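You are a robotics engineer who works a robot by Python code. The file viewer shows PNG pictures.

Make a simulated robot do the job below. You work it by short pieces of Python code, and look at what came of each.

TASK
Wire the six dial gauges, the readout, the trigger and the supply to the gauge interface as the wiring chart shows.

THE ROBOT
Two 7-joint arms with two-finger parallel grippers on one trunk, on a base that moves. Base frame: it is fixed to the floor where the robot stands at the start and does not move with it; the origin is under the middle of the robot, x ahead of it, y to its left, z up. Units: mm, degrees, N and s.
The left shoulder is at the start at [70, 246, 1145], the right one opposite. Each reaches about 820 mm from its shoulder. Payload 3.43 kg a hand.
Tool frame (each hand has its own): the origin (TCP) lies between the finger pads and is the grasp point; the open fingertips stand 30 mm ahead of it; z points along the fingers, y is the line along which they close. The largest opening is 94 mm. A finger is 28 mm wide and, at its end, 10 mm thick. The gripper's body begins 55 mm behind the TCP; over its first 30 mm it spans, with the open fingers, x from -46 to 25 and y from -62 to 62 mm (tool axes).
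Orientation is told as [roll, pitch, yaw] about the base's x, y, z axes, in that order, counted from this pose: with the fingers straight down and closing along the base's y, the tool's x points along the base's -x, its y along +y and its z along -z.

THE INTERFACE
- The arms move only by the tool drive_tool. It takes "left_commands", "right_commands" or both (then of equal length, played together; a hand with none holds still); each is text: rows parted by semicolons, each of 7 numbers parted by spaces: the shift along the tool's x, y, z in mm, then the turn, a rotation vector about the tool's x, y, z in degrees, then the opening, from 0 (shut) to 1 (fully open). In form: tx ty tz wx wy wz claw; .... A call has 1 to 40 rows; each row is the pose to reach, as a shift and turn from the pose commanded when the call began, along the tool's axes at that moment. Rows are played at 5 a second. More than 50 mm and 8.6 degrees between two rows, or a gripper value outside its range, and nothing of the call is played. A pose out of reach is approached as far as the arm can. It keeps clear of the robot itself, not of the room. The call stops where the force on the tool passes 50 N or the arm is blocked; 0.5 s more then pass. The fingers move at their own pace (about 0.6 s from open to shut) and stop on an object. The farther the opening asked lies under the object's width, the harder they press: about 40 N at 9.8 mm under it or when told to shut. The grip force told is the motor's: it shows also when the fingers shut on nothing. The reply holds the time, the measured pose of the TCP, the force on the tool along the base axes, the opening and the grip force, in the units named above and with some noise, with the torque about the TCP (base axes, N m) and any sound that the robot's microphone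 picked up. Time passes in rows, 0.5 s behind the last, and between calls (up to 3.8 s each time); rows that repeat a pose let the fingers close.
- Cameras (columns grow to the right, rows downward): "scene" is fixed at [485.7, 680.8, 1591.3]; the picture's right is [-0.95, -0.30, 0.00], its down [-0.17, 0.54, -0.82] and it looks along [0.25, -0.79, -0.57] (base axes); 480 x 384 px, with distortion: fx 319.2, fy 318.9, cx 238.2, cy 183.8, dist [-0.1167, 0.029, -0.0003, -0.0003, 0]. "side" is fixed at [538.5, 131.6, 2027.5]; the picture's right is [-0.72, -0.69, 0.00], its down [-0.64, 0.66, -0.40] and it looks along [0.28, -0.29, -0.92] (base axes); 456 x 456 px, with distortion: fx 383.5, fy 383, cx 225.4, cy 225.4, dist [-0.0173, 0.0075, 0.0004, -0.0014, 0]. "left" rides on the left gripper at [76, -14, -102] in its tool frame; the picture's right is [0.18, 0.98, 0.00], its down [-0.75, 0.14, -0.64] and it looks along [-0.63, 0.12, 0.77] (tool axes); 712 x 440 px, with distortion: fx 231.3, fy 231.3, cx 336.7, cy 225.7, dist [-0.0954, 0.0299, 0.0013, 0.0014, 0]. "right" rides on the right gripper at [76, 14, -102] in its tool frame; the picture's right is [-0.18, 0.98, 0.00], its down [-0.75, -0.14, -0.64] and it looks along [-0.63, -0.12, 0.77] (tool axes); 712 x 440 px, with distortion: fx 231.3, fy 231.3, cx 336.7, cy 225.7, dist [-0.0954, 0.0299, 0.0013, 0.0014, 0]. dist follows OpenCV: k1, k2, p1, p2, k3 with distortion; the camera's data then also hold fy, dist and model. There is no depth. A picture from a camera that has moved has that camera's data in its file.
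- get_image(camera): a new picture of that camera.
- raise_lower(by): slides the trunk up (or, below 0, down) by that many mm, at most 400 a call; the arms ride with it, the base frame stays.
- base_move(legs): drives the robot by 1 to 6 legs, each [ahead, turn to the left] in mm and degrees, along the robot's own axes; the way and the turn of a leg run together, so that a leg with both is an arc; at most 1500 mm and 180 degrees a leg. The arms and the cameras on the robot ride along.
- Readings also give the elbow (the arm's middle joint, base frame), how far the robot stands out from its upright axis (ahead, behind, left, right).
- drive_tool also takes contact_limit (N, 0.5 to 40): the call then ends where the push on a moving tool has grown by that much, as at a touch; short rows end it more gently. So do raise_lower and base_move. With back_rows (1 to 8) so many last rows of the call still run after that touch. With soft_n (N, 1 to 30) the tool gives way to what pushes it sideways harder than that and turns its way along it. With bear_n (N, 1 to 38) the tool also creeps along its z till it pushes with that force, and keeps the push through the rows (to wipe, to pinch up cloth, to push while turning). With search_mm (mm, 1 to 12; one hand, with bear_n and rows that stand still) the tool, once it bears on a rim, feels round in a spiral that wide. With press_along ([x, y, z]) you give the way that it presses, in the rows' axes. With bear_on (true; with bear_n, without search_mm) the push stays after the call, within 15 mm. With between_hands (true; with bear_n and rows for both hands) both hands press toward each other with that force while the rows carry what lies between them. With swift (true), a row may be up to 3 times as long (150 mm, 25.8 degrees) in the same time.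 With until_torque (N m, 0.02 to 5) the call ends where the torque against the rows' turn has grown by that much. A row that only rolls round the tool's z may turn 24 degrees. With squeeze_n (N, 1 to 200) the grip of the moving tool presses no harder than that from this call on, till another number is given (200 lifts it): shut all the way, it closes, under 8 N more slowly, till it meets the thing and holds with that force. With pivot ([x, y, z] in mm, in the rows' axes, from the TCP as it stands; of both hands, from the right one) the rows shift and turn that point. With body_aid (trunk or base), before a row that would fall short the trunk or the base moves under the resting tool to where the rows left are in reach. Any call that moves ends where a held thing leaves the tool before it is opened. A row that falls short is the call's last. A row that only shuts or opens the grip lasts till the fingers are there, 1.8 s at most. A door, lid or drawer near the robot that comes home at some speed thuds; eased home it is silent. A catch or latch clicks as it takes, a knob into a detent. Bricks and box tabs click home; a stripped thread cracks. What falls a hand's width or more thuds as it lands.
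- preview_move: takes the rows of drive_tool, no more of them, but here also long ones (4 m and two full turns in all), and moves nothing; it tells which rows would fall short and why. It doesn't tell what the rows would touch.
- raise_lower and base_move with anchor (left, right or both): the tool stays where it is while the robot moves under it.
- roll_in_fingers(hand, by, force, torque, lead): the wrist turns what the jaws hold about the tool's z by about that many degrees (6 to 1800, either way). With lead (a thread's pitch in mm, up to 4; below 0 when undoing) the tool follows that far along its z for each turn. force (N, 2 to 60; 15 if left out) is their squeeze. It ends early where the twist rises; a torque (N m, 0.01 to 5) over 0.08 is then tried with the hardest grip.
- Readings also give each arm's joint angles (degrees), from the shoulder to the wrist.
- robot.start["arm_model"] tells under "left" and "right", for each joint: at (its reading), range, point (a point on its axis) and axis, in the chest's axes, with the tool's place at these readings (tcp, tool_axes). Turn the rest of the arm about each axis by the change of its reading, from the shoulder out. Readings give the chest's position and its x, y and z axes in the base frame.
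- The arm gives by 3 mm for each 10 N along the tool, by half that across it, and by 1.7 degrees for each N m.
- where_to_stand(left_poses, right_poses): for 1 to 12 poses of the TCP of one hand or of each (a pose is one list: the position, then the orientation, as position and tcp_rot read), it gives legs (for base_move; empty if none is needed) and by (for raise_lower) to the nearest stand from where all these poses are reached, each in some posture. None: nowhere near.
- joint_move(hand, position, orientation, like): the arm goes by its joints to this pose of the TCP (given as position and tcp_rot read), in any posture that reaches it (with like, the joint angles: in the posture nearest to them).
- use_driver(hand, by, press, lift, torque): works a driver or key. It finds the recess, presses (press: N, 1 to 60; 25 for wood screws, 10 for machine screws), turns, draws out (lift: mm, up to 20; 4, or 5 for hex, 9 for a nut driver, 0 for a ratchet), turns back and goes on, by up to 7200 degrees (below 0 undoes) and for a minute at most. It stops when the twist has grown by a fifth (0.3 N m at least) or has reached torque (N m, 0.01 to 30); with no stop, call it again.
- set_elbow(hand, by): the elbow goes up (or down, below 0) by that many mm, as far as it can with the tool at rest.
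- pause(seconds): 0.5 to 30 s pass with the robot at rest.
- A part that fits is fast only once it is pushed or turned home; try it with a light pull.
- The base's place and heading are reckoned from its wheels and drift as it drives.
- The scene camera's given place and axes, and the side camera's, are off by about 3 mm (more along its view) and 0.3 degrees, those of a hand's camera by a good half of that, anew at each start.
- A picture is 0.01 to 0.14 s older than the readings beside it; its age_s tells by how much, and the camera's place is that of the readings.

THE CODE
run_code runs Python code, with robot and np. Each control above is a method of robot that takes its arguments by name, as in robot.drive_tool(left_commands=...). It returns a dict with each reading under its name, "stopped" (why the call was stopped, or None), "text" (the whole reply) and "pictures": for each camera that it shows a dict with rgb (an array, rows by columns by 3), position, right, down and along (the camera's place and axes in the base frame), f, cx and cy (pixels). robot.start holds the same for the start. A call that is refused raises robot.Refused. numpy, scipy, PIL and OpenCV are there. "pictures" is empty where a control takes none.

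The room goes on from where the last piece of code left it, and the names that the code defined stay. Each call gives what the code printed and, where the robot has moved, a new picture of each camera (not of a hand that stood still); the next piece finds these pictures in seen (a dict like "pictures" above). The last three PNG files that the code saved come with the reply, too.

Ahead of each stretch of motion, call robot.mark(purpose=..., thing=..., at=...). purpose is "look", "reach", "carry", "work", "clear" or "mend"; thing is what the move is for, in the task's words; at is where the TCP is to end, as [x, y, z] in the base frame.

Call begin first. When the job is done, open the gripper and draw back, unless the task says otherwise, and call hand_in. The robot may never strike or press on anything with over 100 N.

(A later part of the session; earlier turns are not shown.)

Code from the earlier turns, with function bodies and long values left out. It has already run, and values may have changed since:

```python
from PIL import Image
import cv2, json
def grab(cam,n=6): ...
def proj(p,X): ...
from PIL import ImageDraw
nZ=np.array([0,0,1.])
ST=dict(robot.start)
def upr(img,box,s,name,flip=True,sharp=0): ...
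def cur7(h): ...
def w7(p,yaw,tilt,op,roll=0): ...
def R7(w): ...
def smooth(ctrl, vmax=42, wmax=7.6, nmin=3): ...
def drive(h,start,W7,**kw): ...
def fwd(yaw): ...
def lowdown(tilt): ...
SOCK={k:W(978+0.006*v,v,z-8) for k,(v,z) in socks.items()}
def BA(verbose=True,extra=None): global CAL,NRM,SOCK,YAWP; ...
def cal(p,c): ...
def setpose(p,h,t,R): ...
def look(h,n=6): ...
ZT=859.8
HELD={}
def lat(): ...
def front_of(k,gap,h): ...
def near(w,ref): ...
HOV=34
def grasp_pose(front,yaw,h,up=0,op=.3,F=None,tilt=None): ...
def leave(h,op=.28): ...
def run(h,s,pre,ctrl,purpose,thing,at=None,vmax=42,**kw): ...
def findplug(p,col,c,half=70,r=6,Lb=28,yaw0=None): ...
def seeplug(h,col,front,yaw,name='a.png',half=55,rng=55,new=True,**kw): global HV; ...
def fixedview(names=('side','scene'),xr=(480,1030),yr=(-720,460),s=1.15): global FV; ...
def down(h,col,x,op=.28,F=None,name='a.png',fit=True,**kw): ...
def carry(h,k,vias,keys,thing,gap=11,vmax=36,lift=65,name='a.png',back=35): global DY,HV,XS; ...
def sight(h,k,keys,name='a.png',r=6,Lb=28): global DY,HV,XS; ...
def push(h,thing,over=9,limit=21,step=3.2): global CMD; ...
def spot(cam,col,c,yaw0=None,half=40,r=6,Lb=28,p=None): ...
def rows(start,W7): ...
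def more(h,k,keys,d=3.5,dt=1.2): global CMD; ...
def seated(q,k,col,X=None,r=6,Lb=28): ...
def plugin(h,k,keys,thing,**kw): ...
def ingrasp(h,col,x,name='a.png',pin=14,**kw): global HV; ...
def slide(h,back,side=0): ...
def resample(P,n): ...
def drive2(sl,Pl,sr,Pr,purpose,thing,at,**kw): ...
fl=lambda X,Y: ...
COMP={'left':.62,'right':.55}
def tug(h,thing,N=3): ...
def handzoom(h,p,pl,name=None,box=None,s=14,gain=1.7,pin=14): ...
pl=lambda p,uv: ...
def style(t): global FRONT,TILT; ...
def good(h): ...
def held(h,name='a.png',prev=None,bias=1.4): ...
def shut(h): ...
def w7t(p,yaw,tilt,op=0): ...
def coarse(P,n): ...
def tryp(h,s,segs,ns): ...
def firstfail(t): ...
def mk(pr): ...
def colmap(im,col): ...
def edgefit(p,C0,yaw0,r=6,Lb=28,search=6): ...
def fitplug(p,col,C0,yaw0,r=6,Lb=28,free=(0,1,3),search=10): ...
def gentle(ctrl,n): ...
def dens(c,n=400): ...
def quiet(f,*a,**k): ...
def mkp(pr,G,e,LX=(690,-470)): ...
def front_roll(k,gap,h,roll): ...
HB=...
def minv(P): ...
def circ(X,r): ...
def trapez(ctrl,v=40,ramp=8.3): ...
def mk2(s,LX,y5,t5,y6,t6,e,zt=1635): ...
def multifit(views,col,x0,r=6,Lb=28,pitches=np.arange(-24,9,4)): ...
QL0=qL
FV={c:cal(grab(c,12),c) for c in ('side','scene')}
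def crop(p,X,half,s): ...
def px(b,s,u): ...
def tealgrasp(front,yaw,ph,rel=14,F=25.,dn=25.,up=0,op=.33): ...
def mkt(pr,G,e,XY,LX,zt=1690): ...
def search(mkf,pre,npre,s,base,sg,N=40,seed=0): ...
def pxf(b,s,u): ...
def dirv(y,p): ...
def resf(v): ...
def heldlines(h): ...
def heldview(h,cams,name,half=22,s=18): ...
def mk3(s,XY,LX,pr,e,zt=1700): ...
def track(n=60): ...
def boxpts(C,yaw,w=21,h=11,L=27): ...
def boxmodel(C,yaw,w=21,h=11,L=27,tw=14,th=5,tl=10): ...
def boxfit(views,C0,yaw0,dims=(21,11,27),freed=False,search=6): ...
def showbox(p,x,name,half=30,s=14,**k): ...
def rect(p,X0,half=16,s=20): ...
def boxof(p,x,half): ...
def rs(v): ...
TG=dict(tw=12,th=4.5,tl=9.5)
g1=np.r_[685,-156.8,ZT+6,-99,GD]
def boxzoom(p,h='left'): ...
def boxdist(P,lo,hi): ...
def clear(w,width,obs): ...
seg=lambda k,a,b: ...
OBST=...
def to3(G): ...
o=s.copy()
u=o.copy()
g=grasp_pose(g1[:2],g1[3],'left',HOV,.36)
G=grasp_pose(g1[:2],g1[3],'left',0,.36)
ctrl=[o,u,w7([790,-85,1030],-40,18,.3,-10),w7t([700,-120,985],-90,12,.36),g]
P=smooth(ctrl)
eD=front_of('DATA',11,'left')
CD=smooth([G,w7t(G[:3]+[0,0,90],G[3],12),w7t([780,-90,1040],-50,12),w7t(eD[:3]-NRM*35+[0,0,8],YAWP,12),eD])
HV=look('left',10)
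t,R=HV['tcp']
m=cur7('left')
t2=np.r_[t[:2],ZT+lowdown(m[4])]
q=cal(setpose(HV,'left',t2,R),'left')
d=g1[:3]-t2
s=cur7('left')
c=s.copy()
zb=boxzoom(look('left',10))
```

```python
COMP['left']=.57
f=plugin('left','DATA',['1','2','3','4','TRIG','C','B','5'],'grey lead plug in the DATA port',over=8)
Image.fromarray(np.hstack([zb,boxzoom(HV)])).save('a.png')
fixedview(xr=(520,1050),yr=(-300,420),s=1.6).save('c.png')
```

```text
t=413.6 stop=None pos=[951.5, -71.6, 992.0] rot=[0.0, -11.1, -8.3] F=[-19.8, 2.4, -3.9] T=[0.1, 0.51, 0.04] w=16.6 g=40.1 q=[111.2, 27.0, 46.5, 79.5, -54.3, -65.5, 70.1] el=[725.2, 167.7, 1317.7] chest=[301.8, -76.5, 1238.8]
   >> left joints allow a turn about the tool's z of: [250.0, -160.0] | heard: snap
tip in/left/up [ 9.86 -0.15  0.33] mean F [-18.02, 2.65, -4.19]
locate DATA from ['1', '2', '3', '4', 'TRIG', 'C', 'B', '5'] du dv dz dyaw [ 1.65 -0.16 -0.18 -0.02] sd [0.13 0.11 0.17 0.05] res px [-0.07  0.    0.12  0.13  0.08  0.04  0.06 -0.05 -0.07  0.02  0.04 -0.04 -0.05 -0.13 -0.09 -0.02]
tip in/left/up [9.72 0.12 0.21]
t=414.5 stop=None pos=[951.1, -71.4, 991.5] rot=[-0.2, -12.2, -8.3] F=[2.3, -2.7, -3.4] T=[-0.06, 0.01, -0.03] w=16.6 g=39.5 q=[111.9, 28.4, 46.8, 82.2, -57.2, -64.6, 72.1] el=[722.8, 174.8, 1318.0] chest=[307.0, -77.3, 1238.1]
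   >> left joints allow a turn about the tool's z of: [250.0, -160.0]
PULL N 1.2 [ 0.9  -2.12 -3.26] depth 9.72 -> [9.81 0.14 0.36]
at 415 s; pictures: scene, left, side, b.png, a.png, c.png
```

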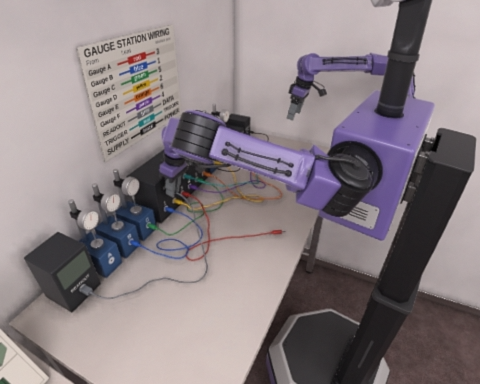

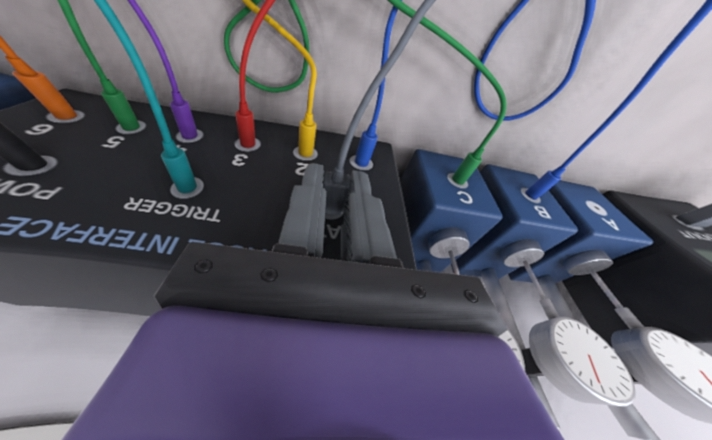

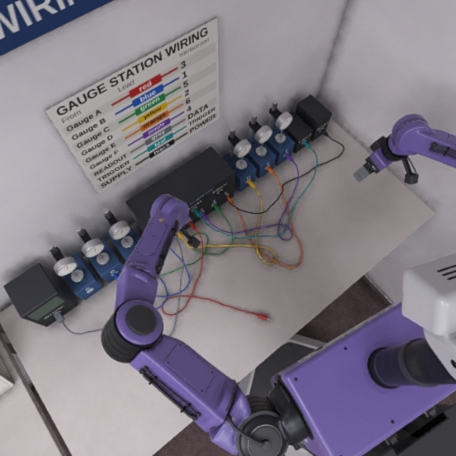

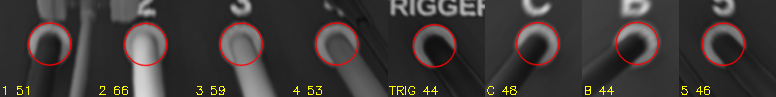

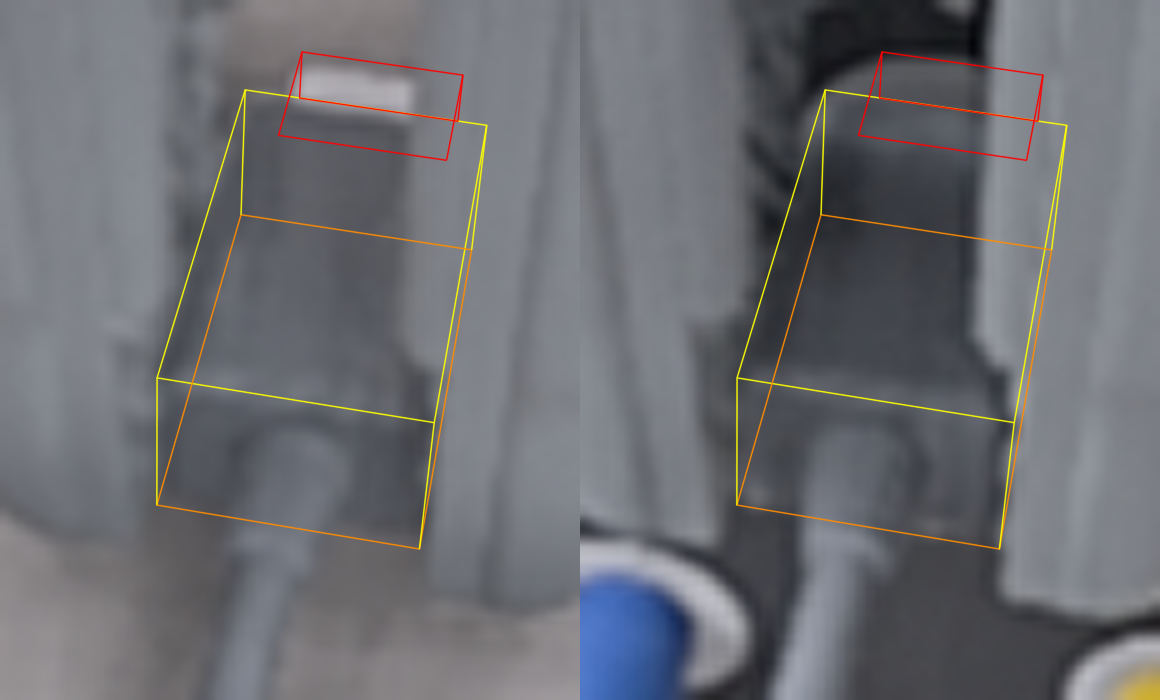

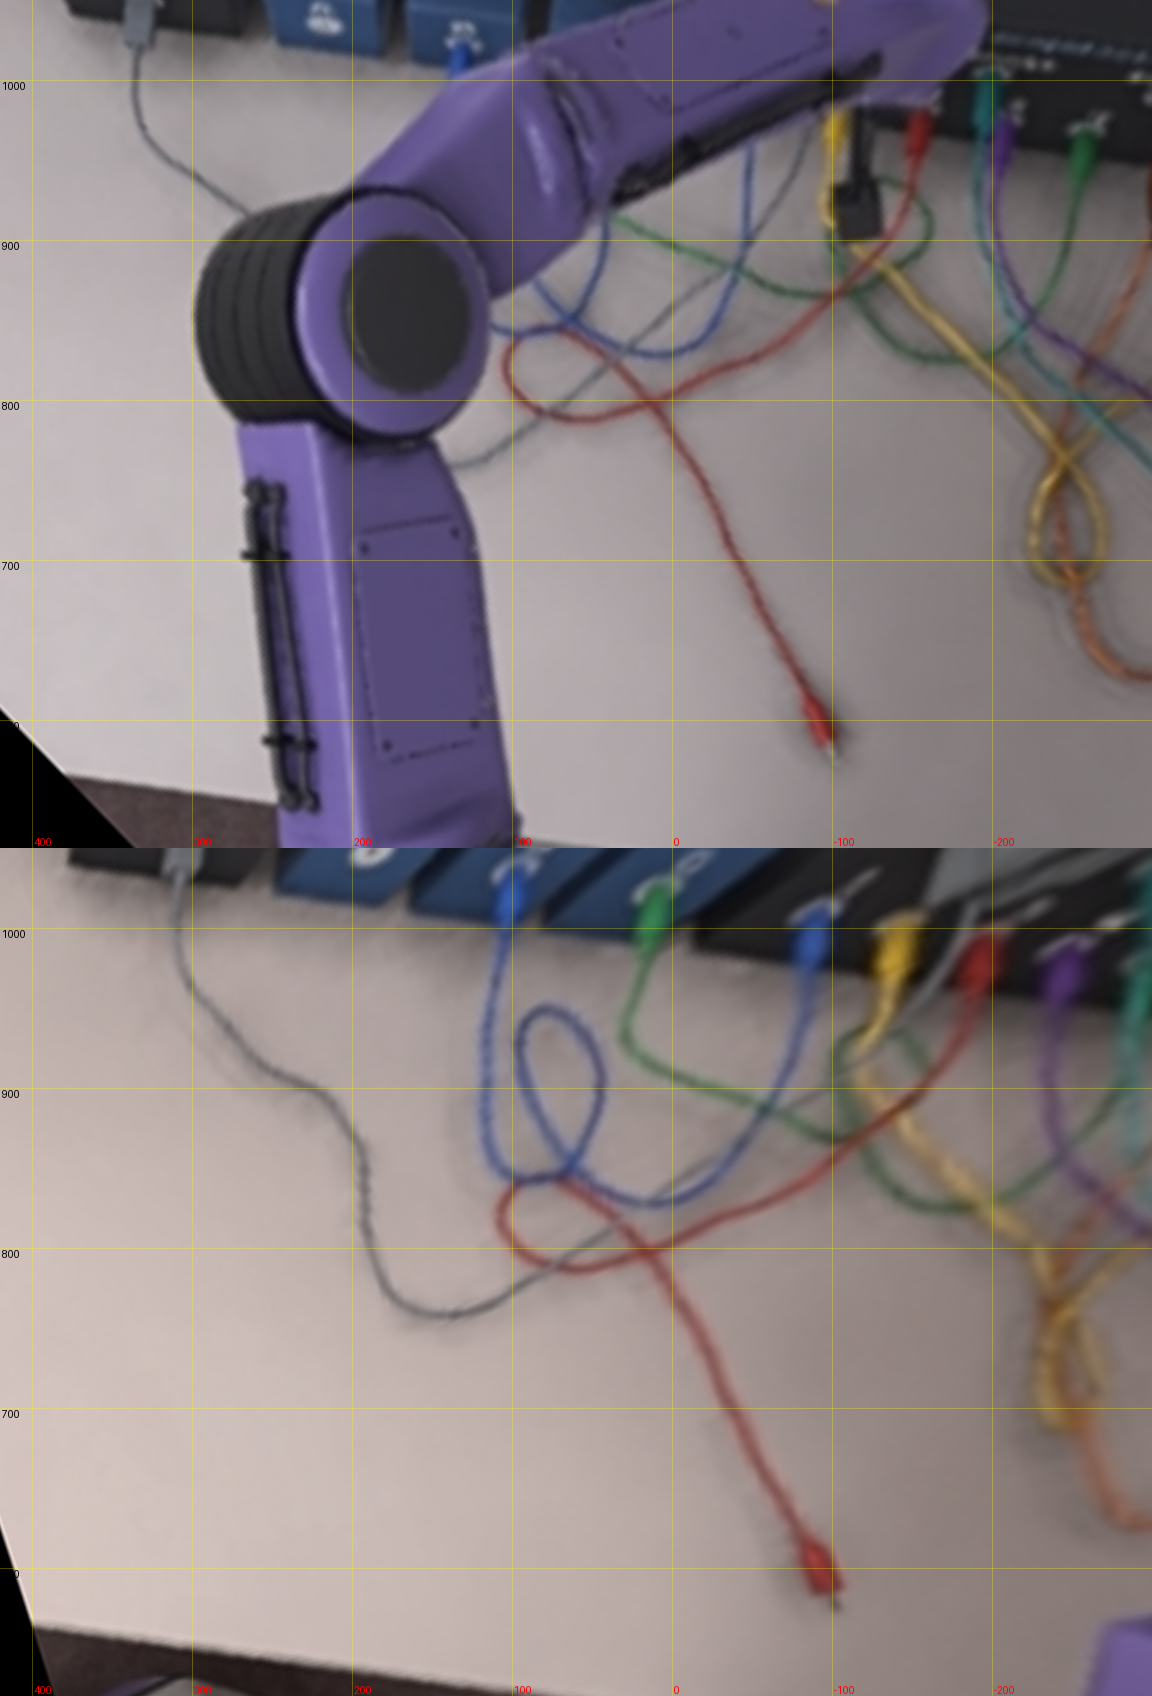

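```python
xs=spot('side','red',(593,-97),-152,20,p=FV['side']); xs2=spot('scene','red',(593,-97),-152,20,p=FV['scene'])
xy=(xs[:2]+xs2[:2])/2-[4.5,1]; yw=(xs[3]+xs2[3])/2
style(12); s,o,u=leave('left',.36)
g=grasp_pose(xy,yw,'left',HOV,.33); G=grasp_pose(xy,yw,'left',0,.33)
ctrl=[o,u,w7t([780,-70,1060],-60,12,.33),w7t([640,-70,990],-135,12,.33),g]
HELD['left']=dict(front=23,pin=14,down=lowdown(12)-6,tilt=12,r=6,Lb=28)
def toA(G):
    e=near(front_of('A',11,'left'),-8)
    return [G,w7t(G[:3]+[8,3,95],G[3],12),w7t([700,70,1120],-100,12),w7t([800,240,1100],-35,12),w7t(e[:3]-NRM*45+[0,5,25],YAWP,12),e]
t=tryp('left',s,[smooth(ctrl),[g,G],smooth(toA(G))],[16,1,22])
if firstfail(t)==99:
    r=run('left',s,[o],ctrl,'reach','red lead, loose plug',at=G[:3],vmax=38); x=seeplug('left','red',xy,yw,rng=22)
```

```text
side red score 247 [ 586.47  -97.52  865.8  -155.95]
scene red score 256 [ 586.75  -97.81  865.8  -155.12]
[16, 17, 39] every row is in reach
preview 24 rows: every row is in reach
t=420.5 stop=None pos=[599.8, -90.4, 927.8] rot=[-0.4, -12.0, -155.0] F=[-0.1, -0.1, 0.2] T=[0.01, 0.0, 0.01] w=32.0 g=0.1 q=[99.2, 37.0, 57.5, 131.7, -75.0, -66.7, -28.8] el=[725.5, 212.0, 1260.5] chest=[305.6, -75.7, 1237.1]
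   >> left joints allow a turn about the tool's z of: [140.0, -300.0]
landed off by [-2.79 -1.05  1.74  0.45  0.   -0.39]
plug [ 581.75  -97.9   865.8  -156.21    0.      6.     28.  ]
at 420 s; pictures: scene, left, side, a.png
```

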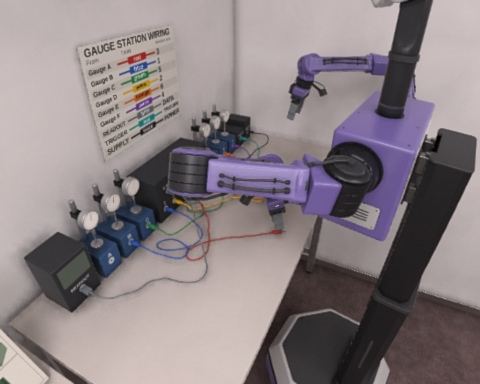

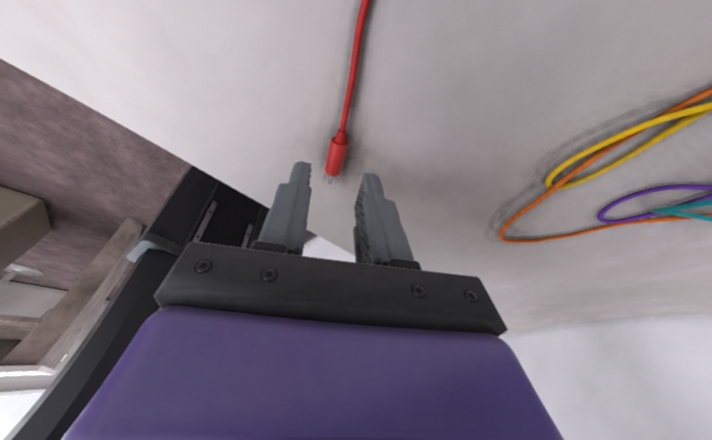

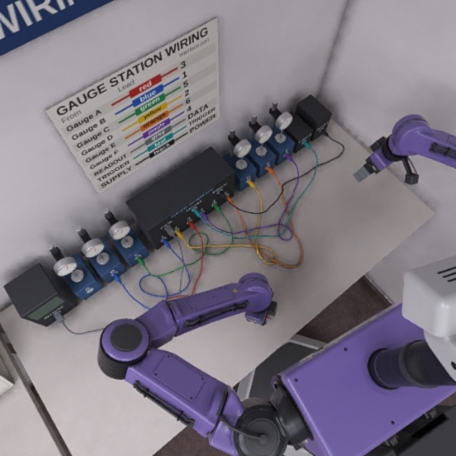

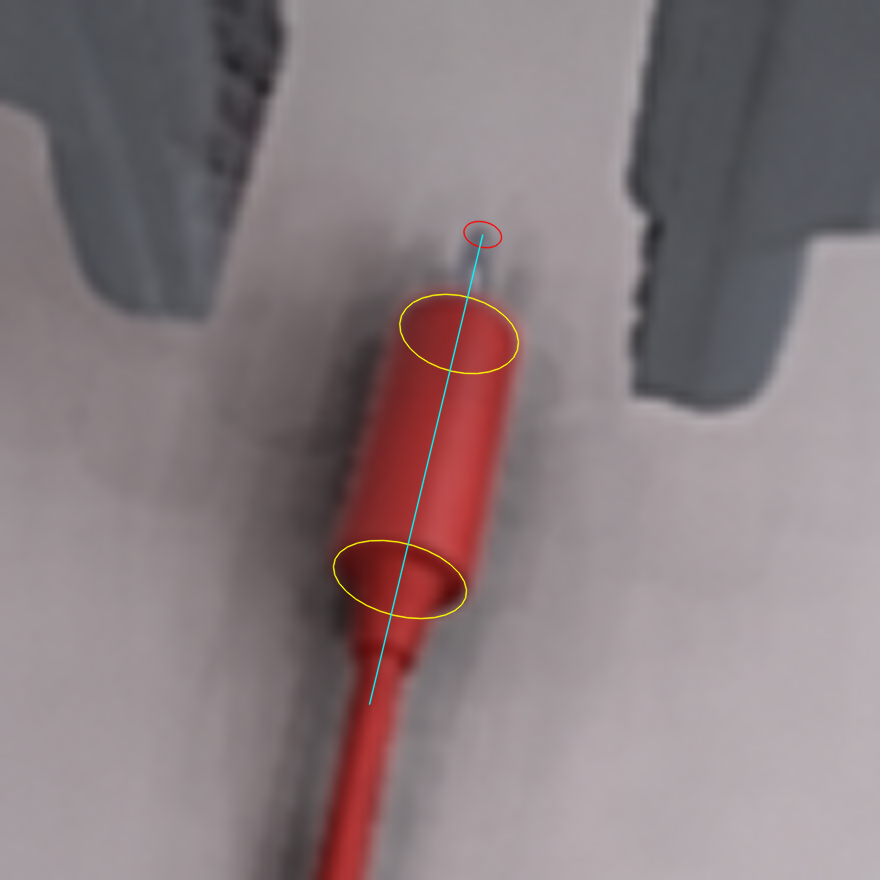

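```python
p=QL0; g_=np.arange(520,280,-.25); z_=np.arange(1080,850,-.25); VV_,ZZ=np.meshgrid(g_,z_)
X=(SOCK['A']-lat()*(SOCK['A']@lat())-nZ*SOCK['A'][2])+VV_.reshape(-1,1)*lat()+ZZ.reshape(-1,1)*nZ; uv=proj(p,X)
im=Image.fromarray(cv2.remap(p['rgb'],uv[:,0].reshape(VV_.shape).astype(np.float32),uv[:,1].reshape(VV_.shape).astype(np.float32),cv2.INTER_CUBIC)).point(lambda v:min(255,int(v*1.6))); d=ImageDraw.Draw(im)
for vv in (413,400,351,289): d.line([((520-vv)*4,0),((520-vv)*4,920)],fill='yellow'); d.text(((520-vv)*4+2,5),str(vv),fill='red')
im.save('a.png'); print(SOCK['A']@lat())
```

```text
350.96502943687784
at 420 s; pictures: a.png
```

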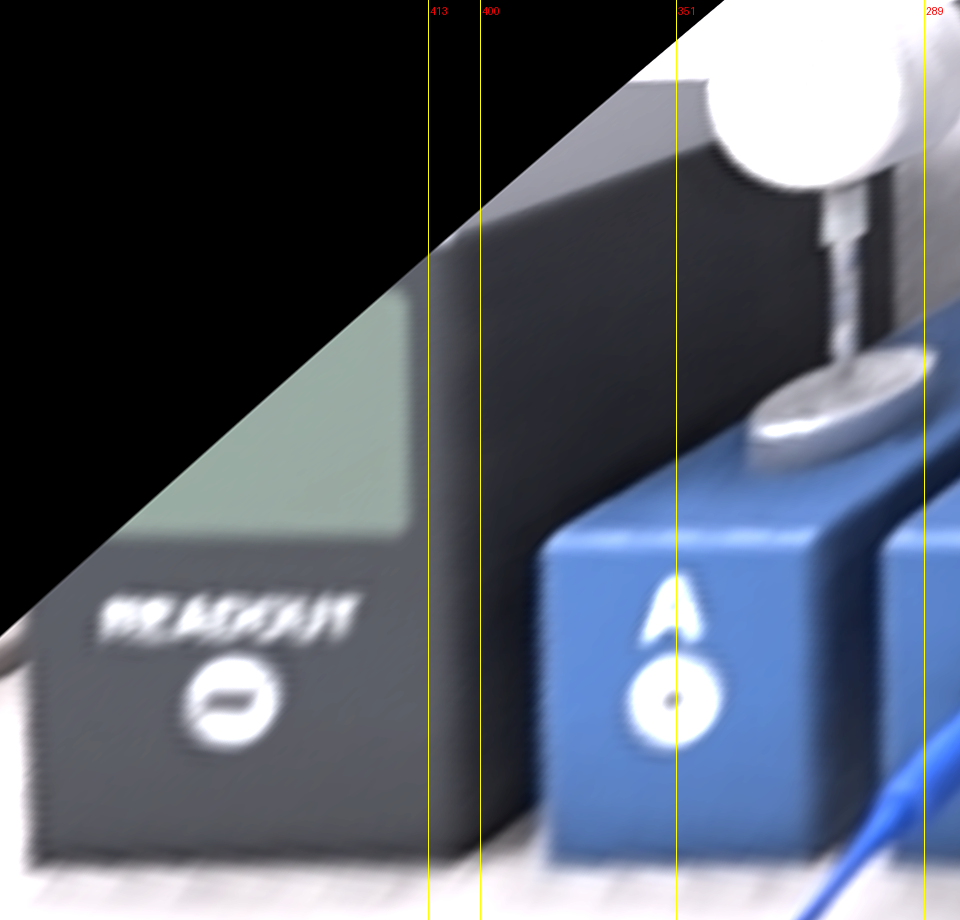

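```python
x=down('left','red',x,F=22.5)
if good('left'):
    HELD['left']['front']+=1; zb=shut('left'); Image.fromarray(zb).save('c.png')
```

```text
t=423.2 stop=stopped in row 9 (left hand): the force on the tool changed by as much as was asked; the commanded pose now lies on the row's line, as far along as the tool got pos=[600.9, -89.4, 891.6] rot=[-0.1, -12.0, -156.4] F=[0.0, 0.4, 0.2] T=[0.03, -0.03, 0.03] w=26.4 g=0.1 q=[92.7, 35.9, 55.5, 127.8, -82.4, -64.1, -30.9] el=[727.1, 207.3, 1236.7] chest=[305.0, -76.5, 1242.9]
   >> left joints allow a turn about the tool's z of: [140.0, -320.0] | stopped in row 9 (left hand): the force on the tool changed by as much as was asked; the commanded pose now lies on the row's line, as far along as the tool got
off [-1.44 -0.58 -0.46 -0.21  0.   -0.1 ]
in fingers: front 21.2 side 1.0 dyaw 0.8 z off -0.5
t=424.0 stop=None pos=[601.0, -89.6, 891.6] rot=[-0.1, -12.0, -156.4] F=[0.7, 1.3, 0.2] T=[-0.03, -0.02, 0.02] w=11.4 g=40.1 q=[92.7, 35.9, 55.5, 127.7, -82.4, -64.1, -30.9] el=[727.1, 207.3, 1236.7] chest=[304.9, -76.6, 1242.9]
   >> left joints allow a turn about the tool's z of: [140.0, -320.0]
at 424 s; pictures: scene, left, side, a.png, c.png
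```

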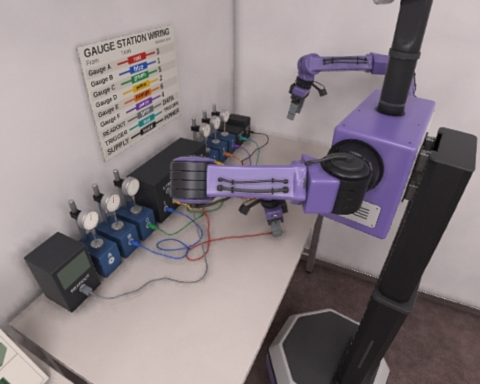

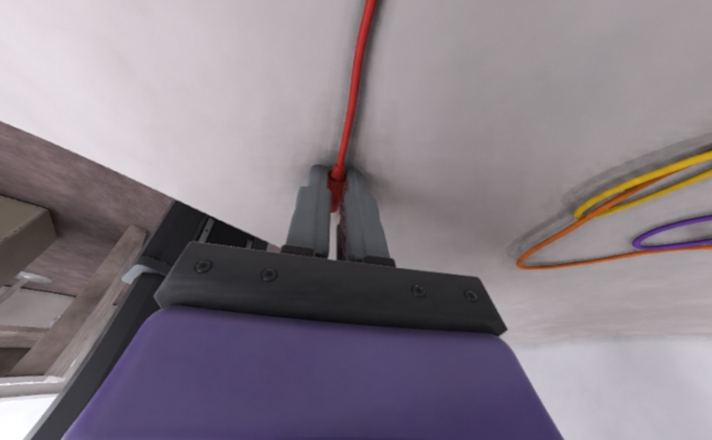

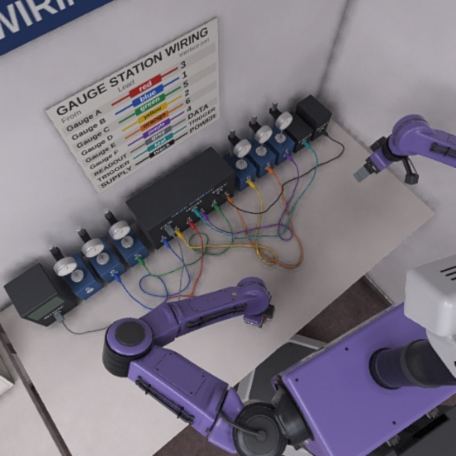

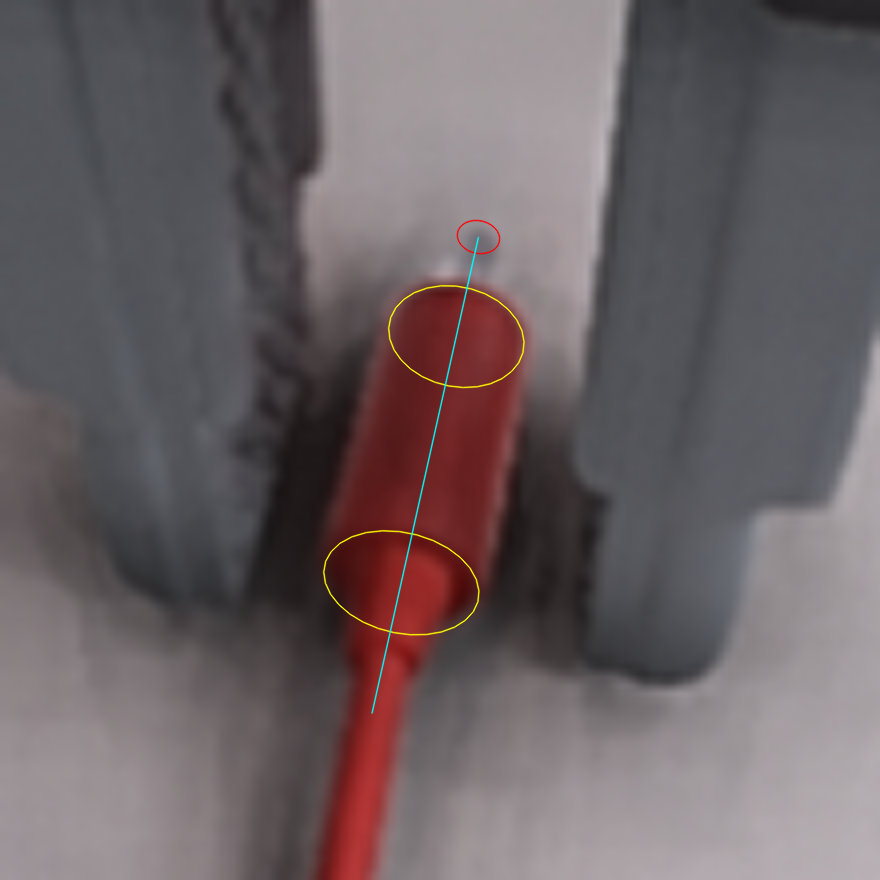

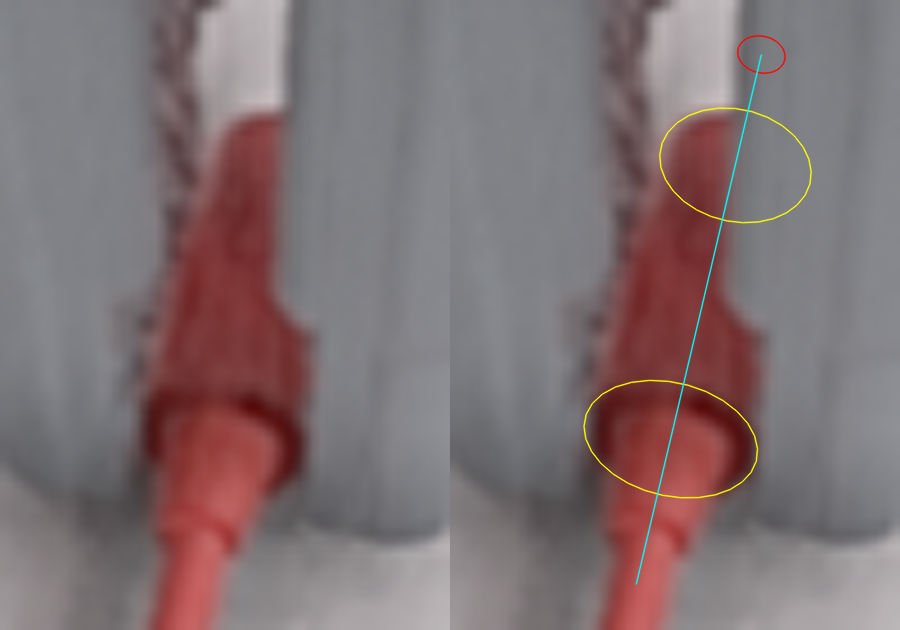

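```python
HELD['left']['front']=21.9; RL=13; HELD['left']['roll']=RL; s=cur7('left'); s[6]=0
e=near(front_roll('A',11,'left',RL),-8)
ctrl=[s,w7t(s[:3]+[8,3,95],s[3],12),w7t([690,70,1120],-100,12),w7([790,250,1100],-35,12,0,5),w7(e[:3]-NRM*45+[0,3,25],YAWP,12,0,RL),e]
w=front_roll('A',-14,'left',RL); print('body v max',((w[:3]+HB[:8]@R7(w).T)@lat()).max(), 'z min',(w[:3]+HB[:8]@R7(w).T)[:,2].min())
r=run('left',s,[],ctrl,'carry','red lead plug to gauge A',at=w[:3],vmax=32)
if r and not r['stopped']:
    sight('left','A',['A','B','C','RO']); held('left','c.png',prev=zb,bias=0); print(ST['left_contact_force'])
    fixedview(xr=(620,1050),yr=(-300,420),s=1.7).save('a.png')
```

```text
body v max 394.5371478578181 z min 963.9083407695857
preview 30 rows: every row is in reach
t=430.5 stop=None pos=[967.5, 213.4, 933.1] rot=[13.1, -11.6, -10.6] F=[0.7, 0.2, -0.2] T=[0.04, -0.01, -0.02] w=11.4 g=40.0 q=[108.8, 61.2, 42.6, 86.6, -79.7, -66.8, 55.3] el=[665.8, 325.3, 1273.4] chest=[305.0, -76.5, 1243.1]
   >> left joints allow a turn about the tool's z of: [220.0, -120.0]
landed off by [ 1.1   0.37  2.6   0.05 -0.1  -0.17]
locate A from ['A', 'B', 'C', 'RO'] du dv dz dyaw [ 1.55  0.37  0.39 -0.06] sd [0.24 0.15 0.18 0.09] res px [-0.15  0.38 -0.03 -0.04  0.04 -0.08  0.16 -0.16]
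tip in/left/up [-11.56   0.12   2.13]
[0.7, 0.2, -0.2]
at 431 s; pictures: scene, left, side, b.png, c.png, a.png
```

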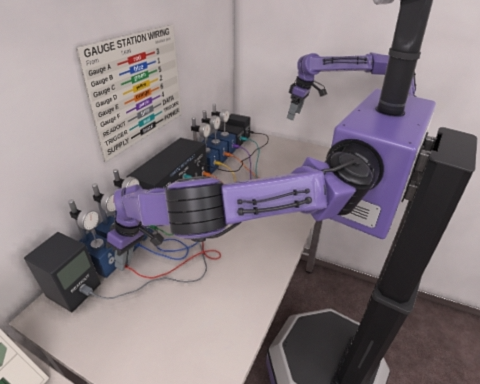

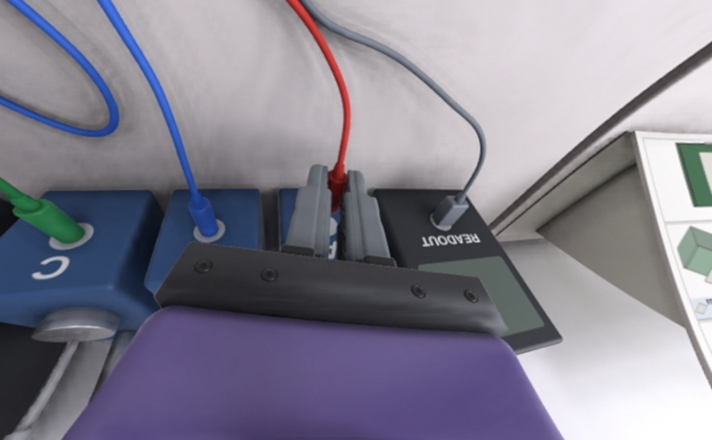

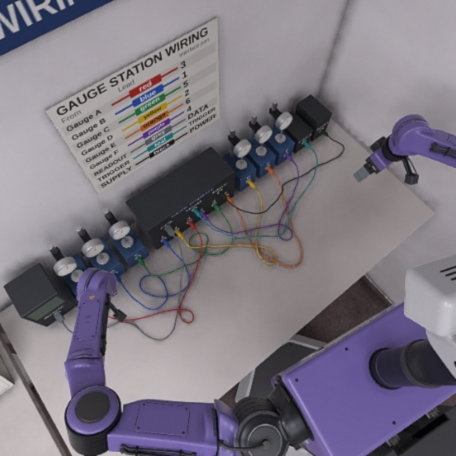

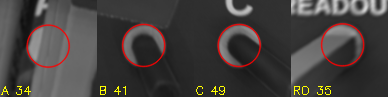

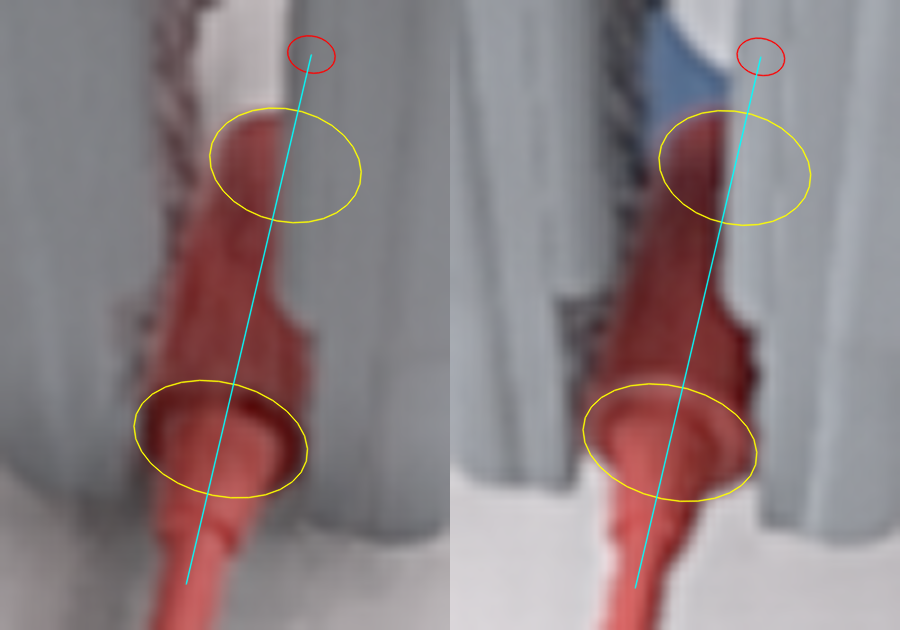

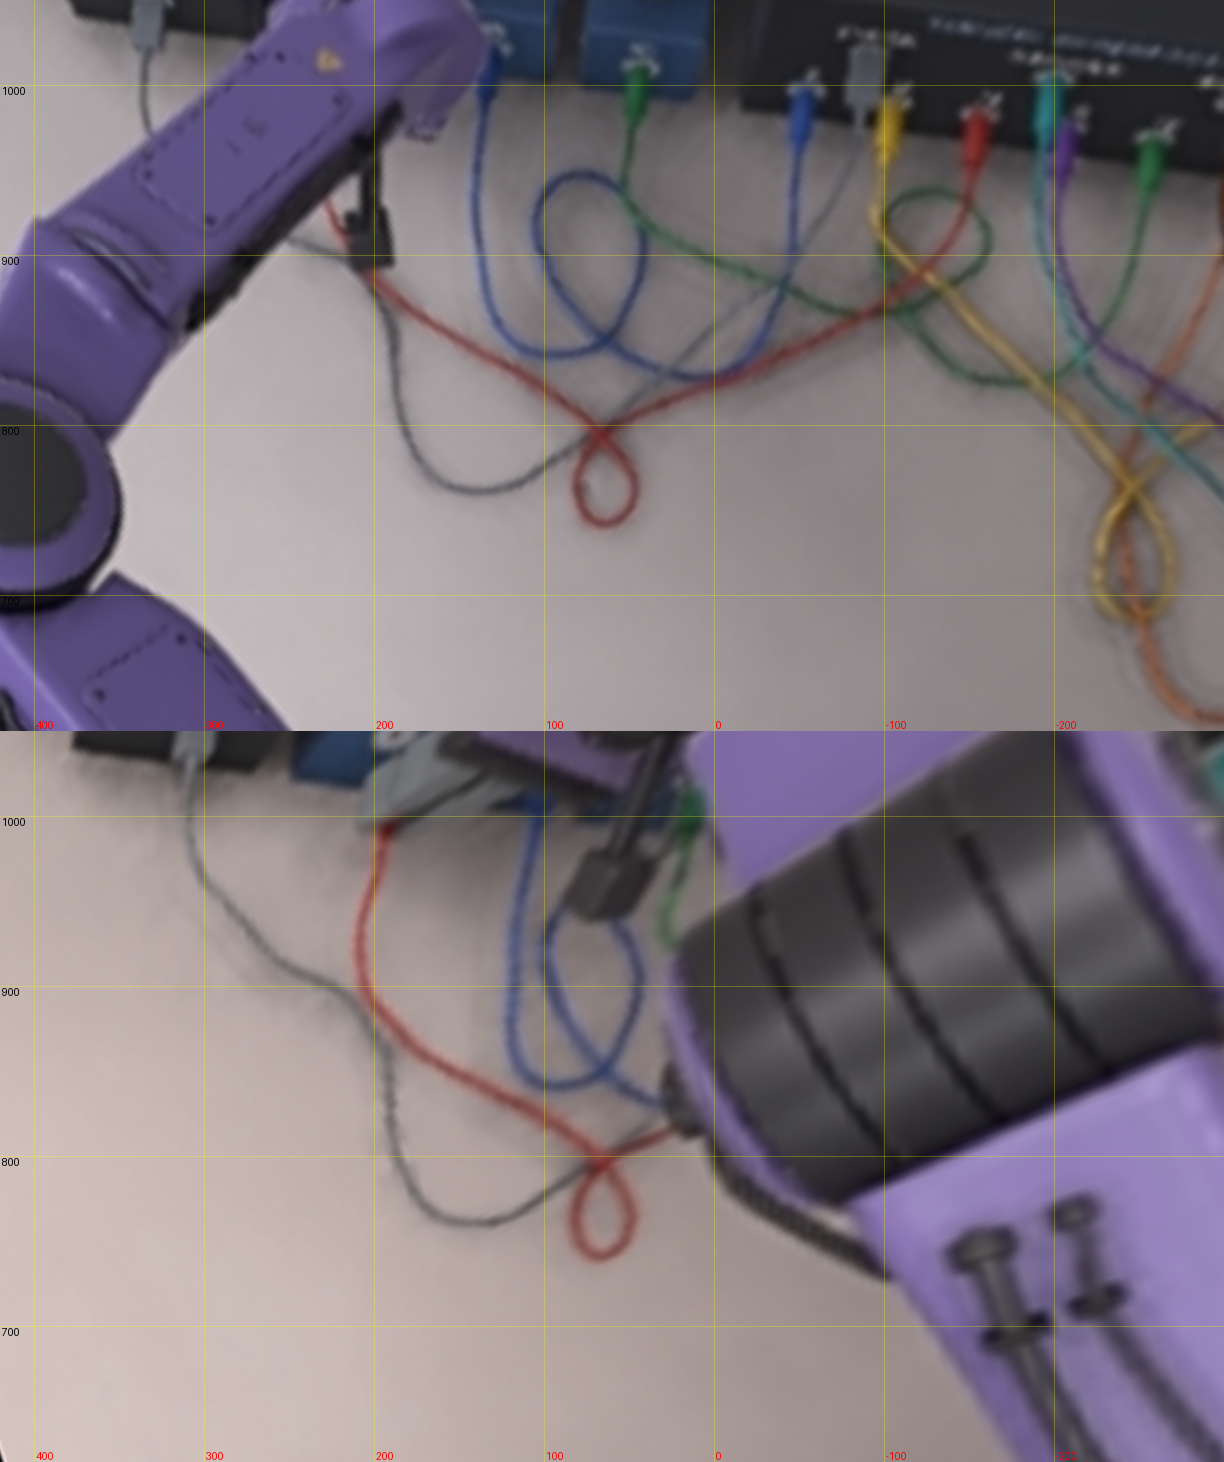

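```python
HELD['left']['front']=22.2; COMP['left']=.59
f=plugin('left','A',['B','C','RO'],'red lead plug in gauge A',over=8)
```

```text
t=433.3 stop=None pos=[992.4, 211.2, 929.7] rot=[13.1, -11.5, -10.7] F=[-13.8, 0.1, -0.9] T=[-0.01, 0.39, 0.04] w=11.4 g=39.8 q=[104.7, 56.1, 45.1, 77.9, -75.1, -65.8, 50.4] el=[689.1, 304.0, 1267.1] chest=[302.0, -76.7, 1241.6]
   >> left joints allow a turn about the tool's z of: [220.0, -120.0] | heard: snap
tip in/left/up [13.67  1.34 -1.33] mean F [-13.62, -0.22, -0.58]
locate A from ['B', 'C', 'RO'] du dv dz dyaw [ 0.93  1.19 -0.53 -0.06] sd [0.18 0.16 0.15 0.07] res px [ 0.03  0.04 -0.02  0.03 -0.01 -0.11]
tip in/left/up [14.29  0.52 -0.41]
t=434.2 stop=None pos=[992.1, 211.1, 929.3] rot=[13.4, -12.3, -10.7] F=[5.9, 0.6, 1.4] T=[0.04, -0.1, 0.01] w=11.4 g=40.8 q=[105.9, 57.2, 44.3, 80.1, -77.1, -65.4, 52.1] el=[681.5, 306.0, 1267.0] chest=[305.7, -75.9, 1241.4]
   >> left joints allow a turn about the tool's z of: [220.0, -120.0]
PULL N 4.4 [ 4.55  0.92 -0.05] depth 14.29 -> [14.36  0.53 -0.27]
at 434 s; pictures: scene, left, side, b.png, a.png
```

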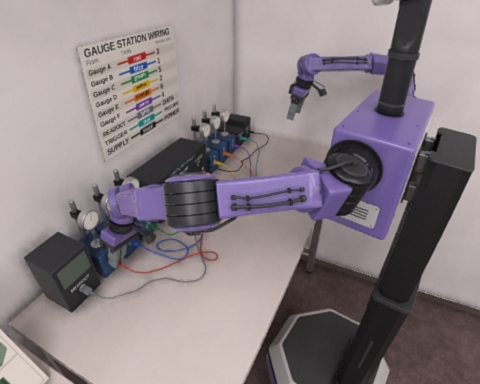

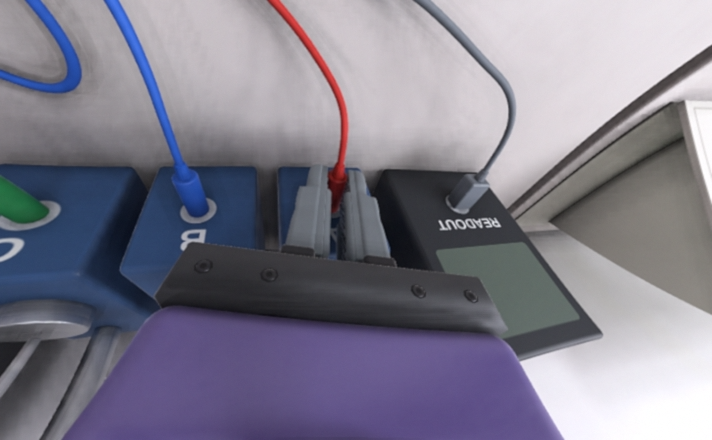

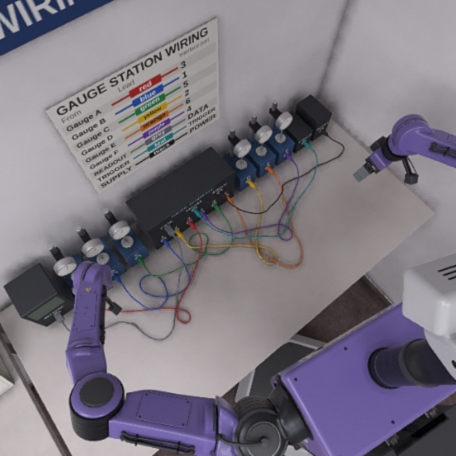

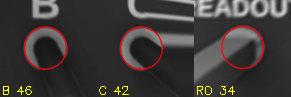

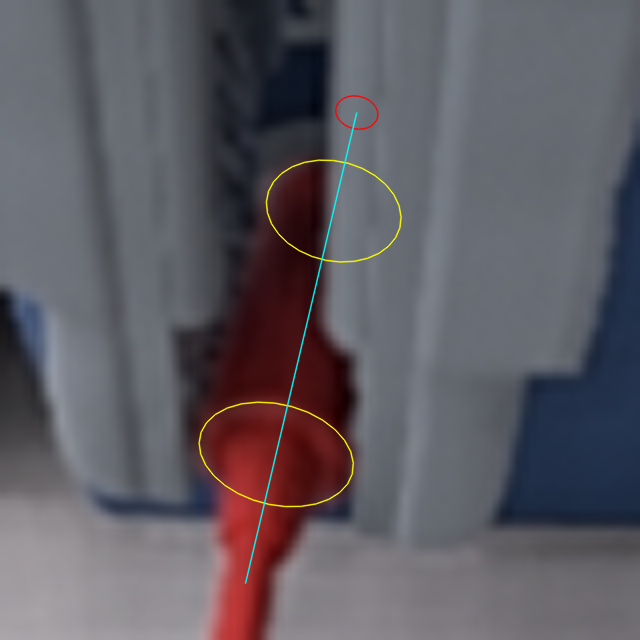

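```python
s=cur7('left'); s[6]=0; o=s.copy(); o[6]=.3; u=o.copy(); u[:3]+=-NRM*28-R7(s)[:,2]*60
r=run('left',s,[o],[o,u,w7([860,190,1060],-12,14,.5,6),w7t([760,140,1100],-15,18,.8)],'clear','red lead plug in gauge A',vmax=36)
HL=look('left',8); HR=look('right',8); FV={c:cal(grab(c,12),c) for c in ('side','scene')}
Image.fromarray(np.vstack([np.array(Image.fromarray(p['rgb'][60:330]).rotate(180).resize((1424,540),Image.BICUBIC)) for p in (HL,HR)])).save('a.png')
Image.fromarray(upr(FV['side']['f32'],(0,10,370,360),4,None,flip=False,sharp=.7)).save('b.png')
Image.fromarray(upr(FV['scene']['f32'],(20,20,310,320),4.5,None,flip=False,sharp=.7)).save('c.png')
```

```text
preview 12 rows: every row is in reach
t=438.1 stop=None pos=[757.1, 138.7, 1101.4] rot=[-0.1, -17.8, -14.9] F=[0.0, 0.2, 0.1] T=[0.01, 0.02, 0.03] w=75.5 g=0.1 q=[136.6, 104.0, 55.7, 142.5, -62.8, -112.2, 79.4] el=[511.8, 418.2, 1194.0] chest=[306.0, -75.9, 1240.9]
   >> left joints allow a turn about the tool's z of: [260.0, -90.0]
landed off by [-2.9  -1.3   1.4   0.07 -0.2  -0.1 ]
at 438 s; pictures: scene, left, side, a.png, b.png, c.png
```

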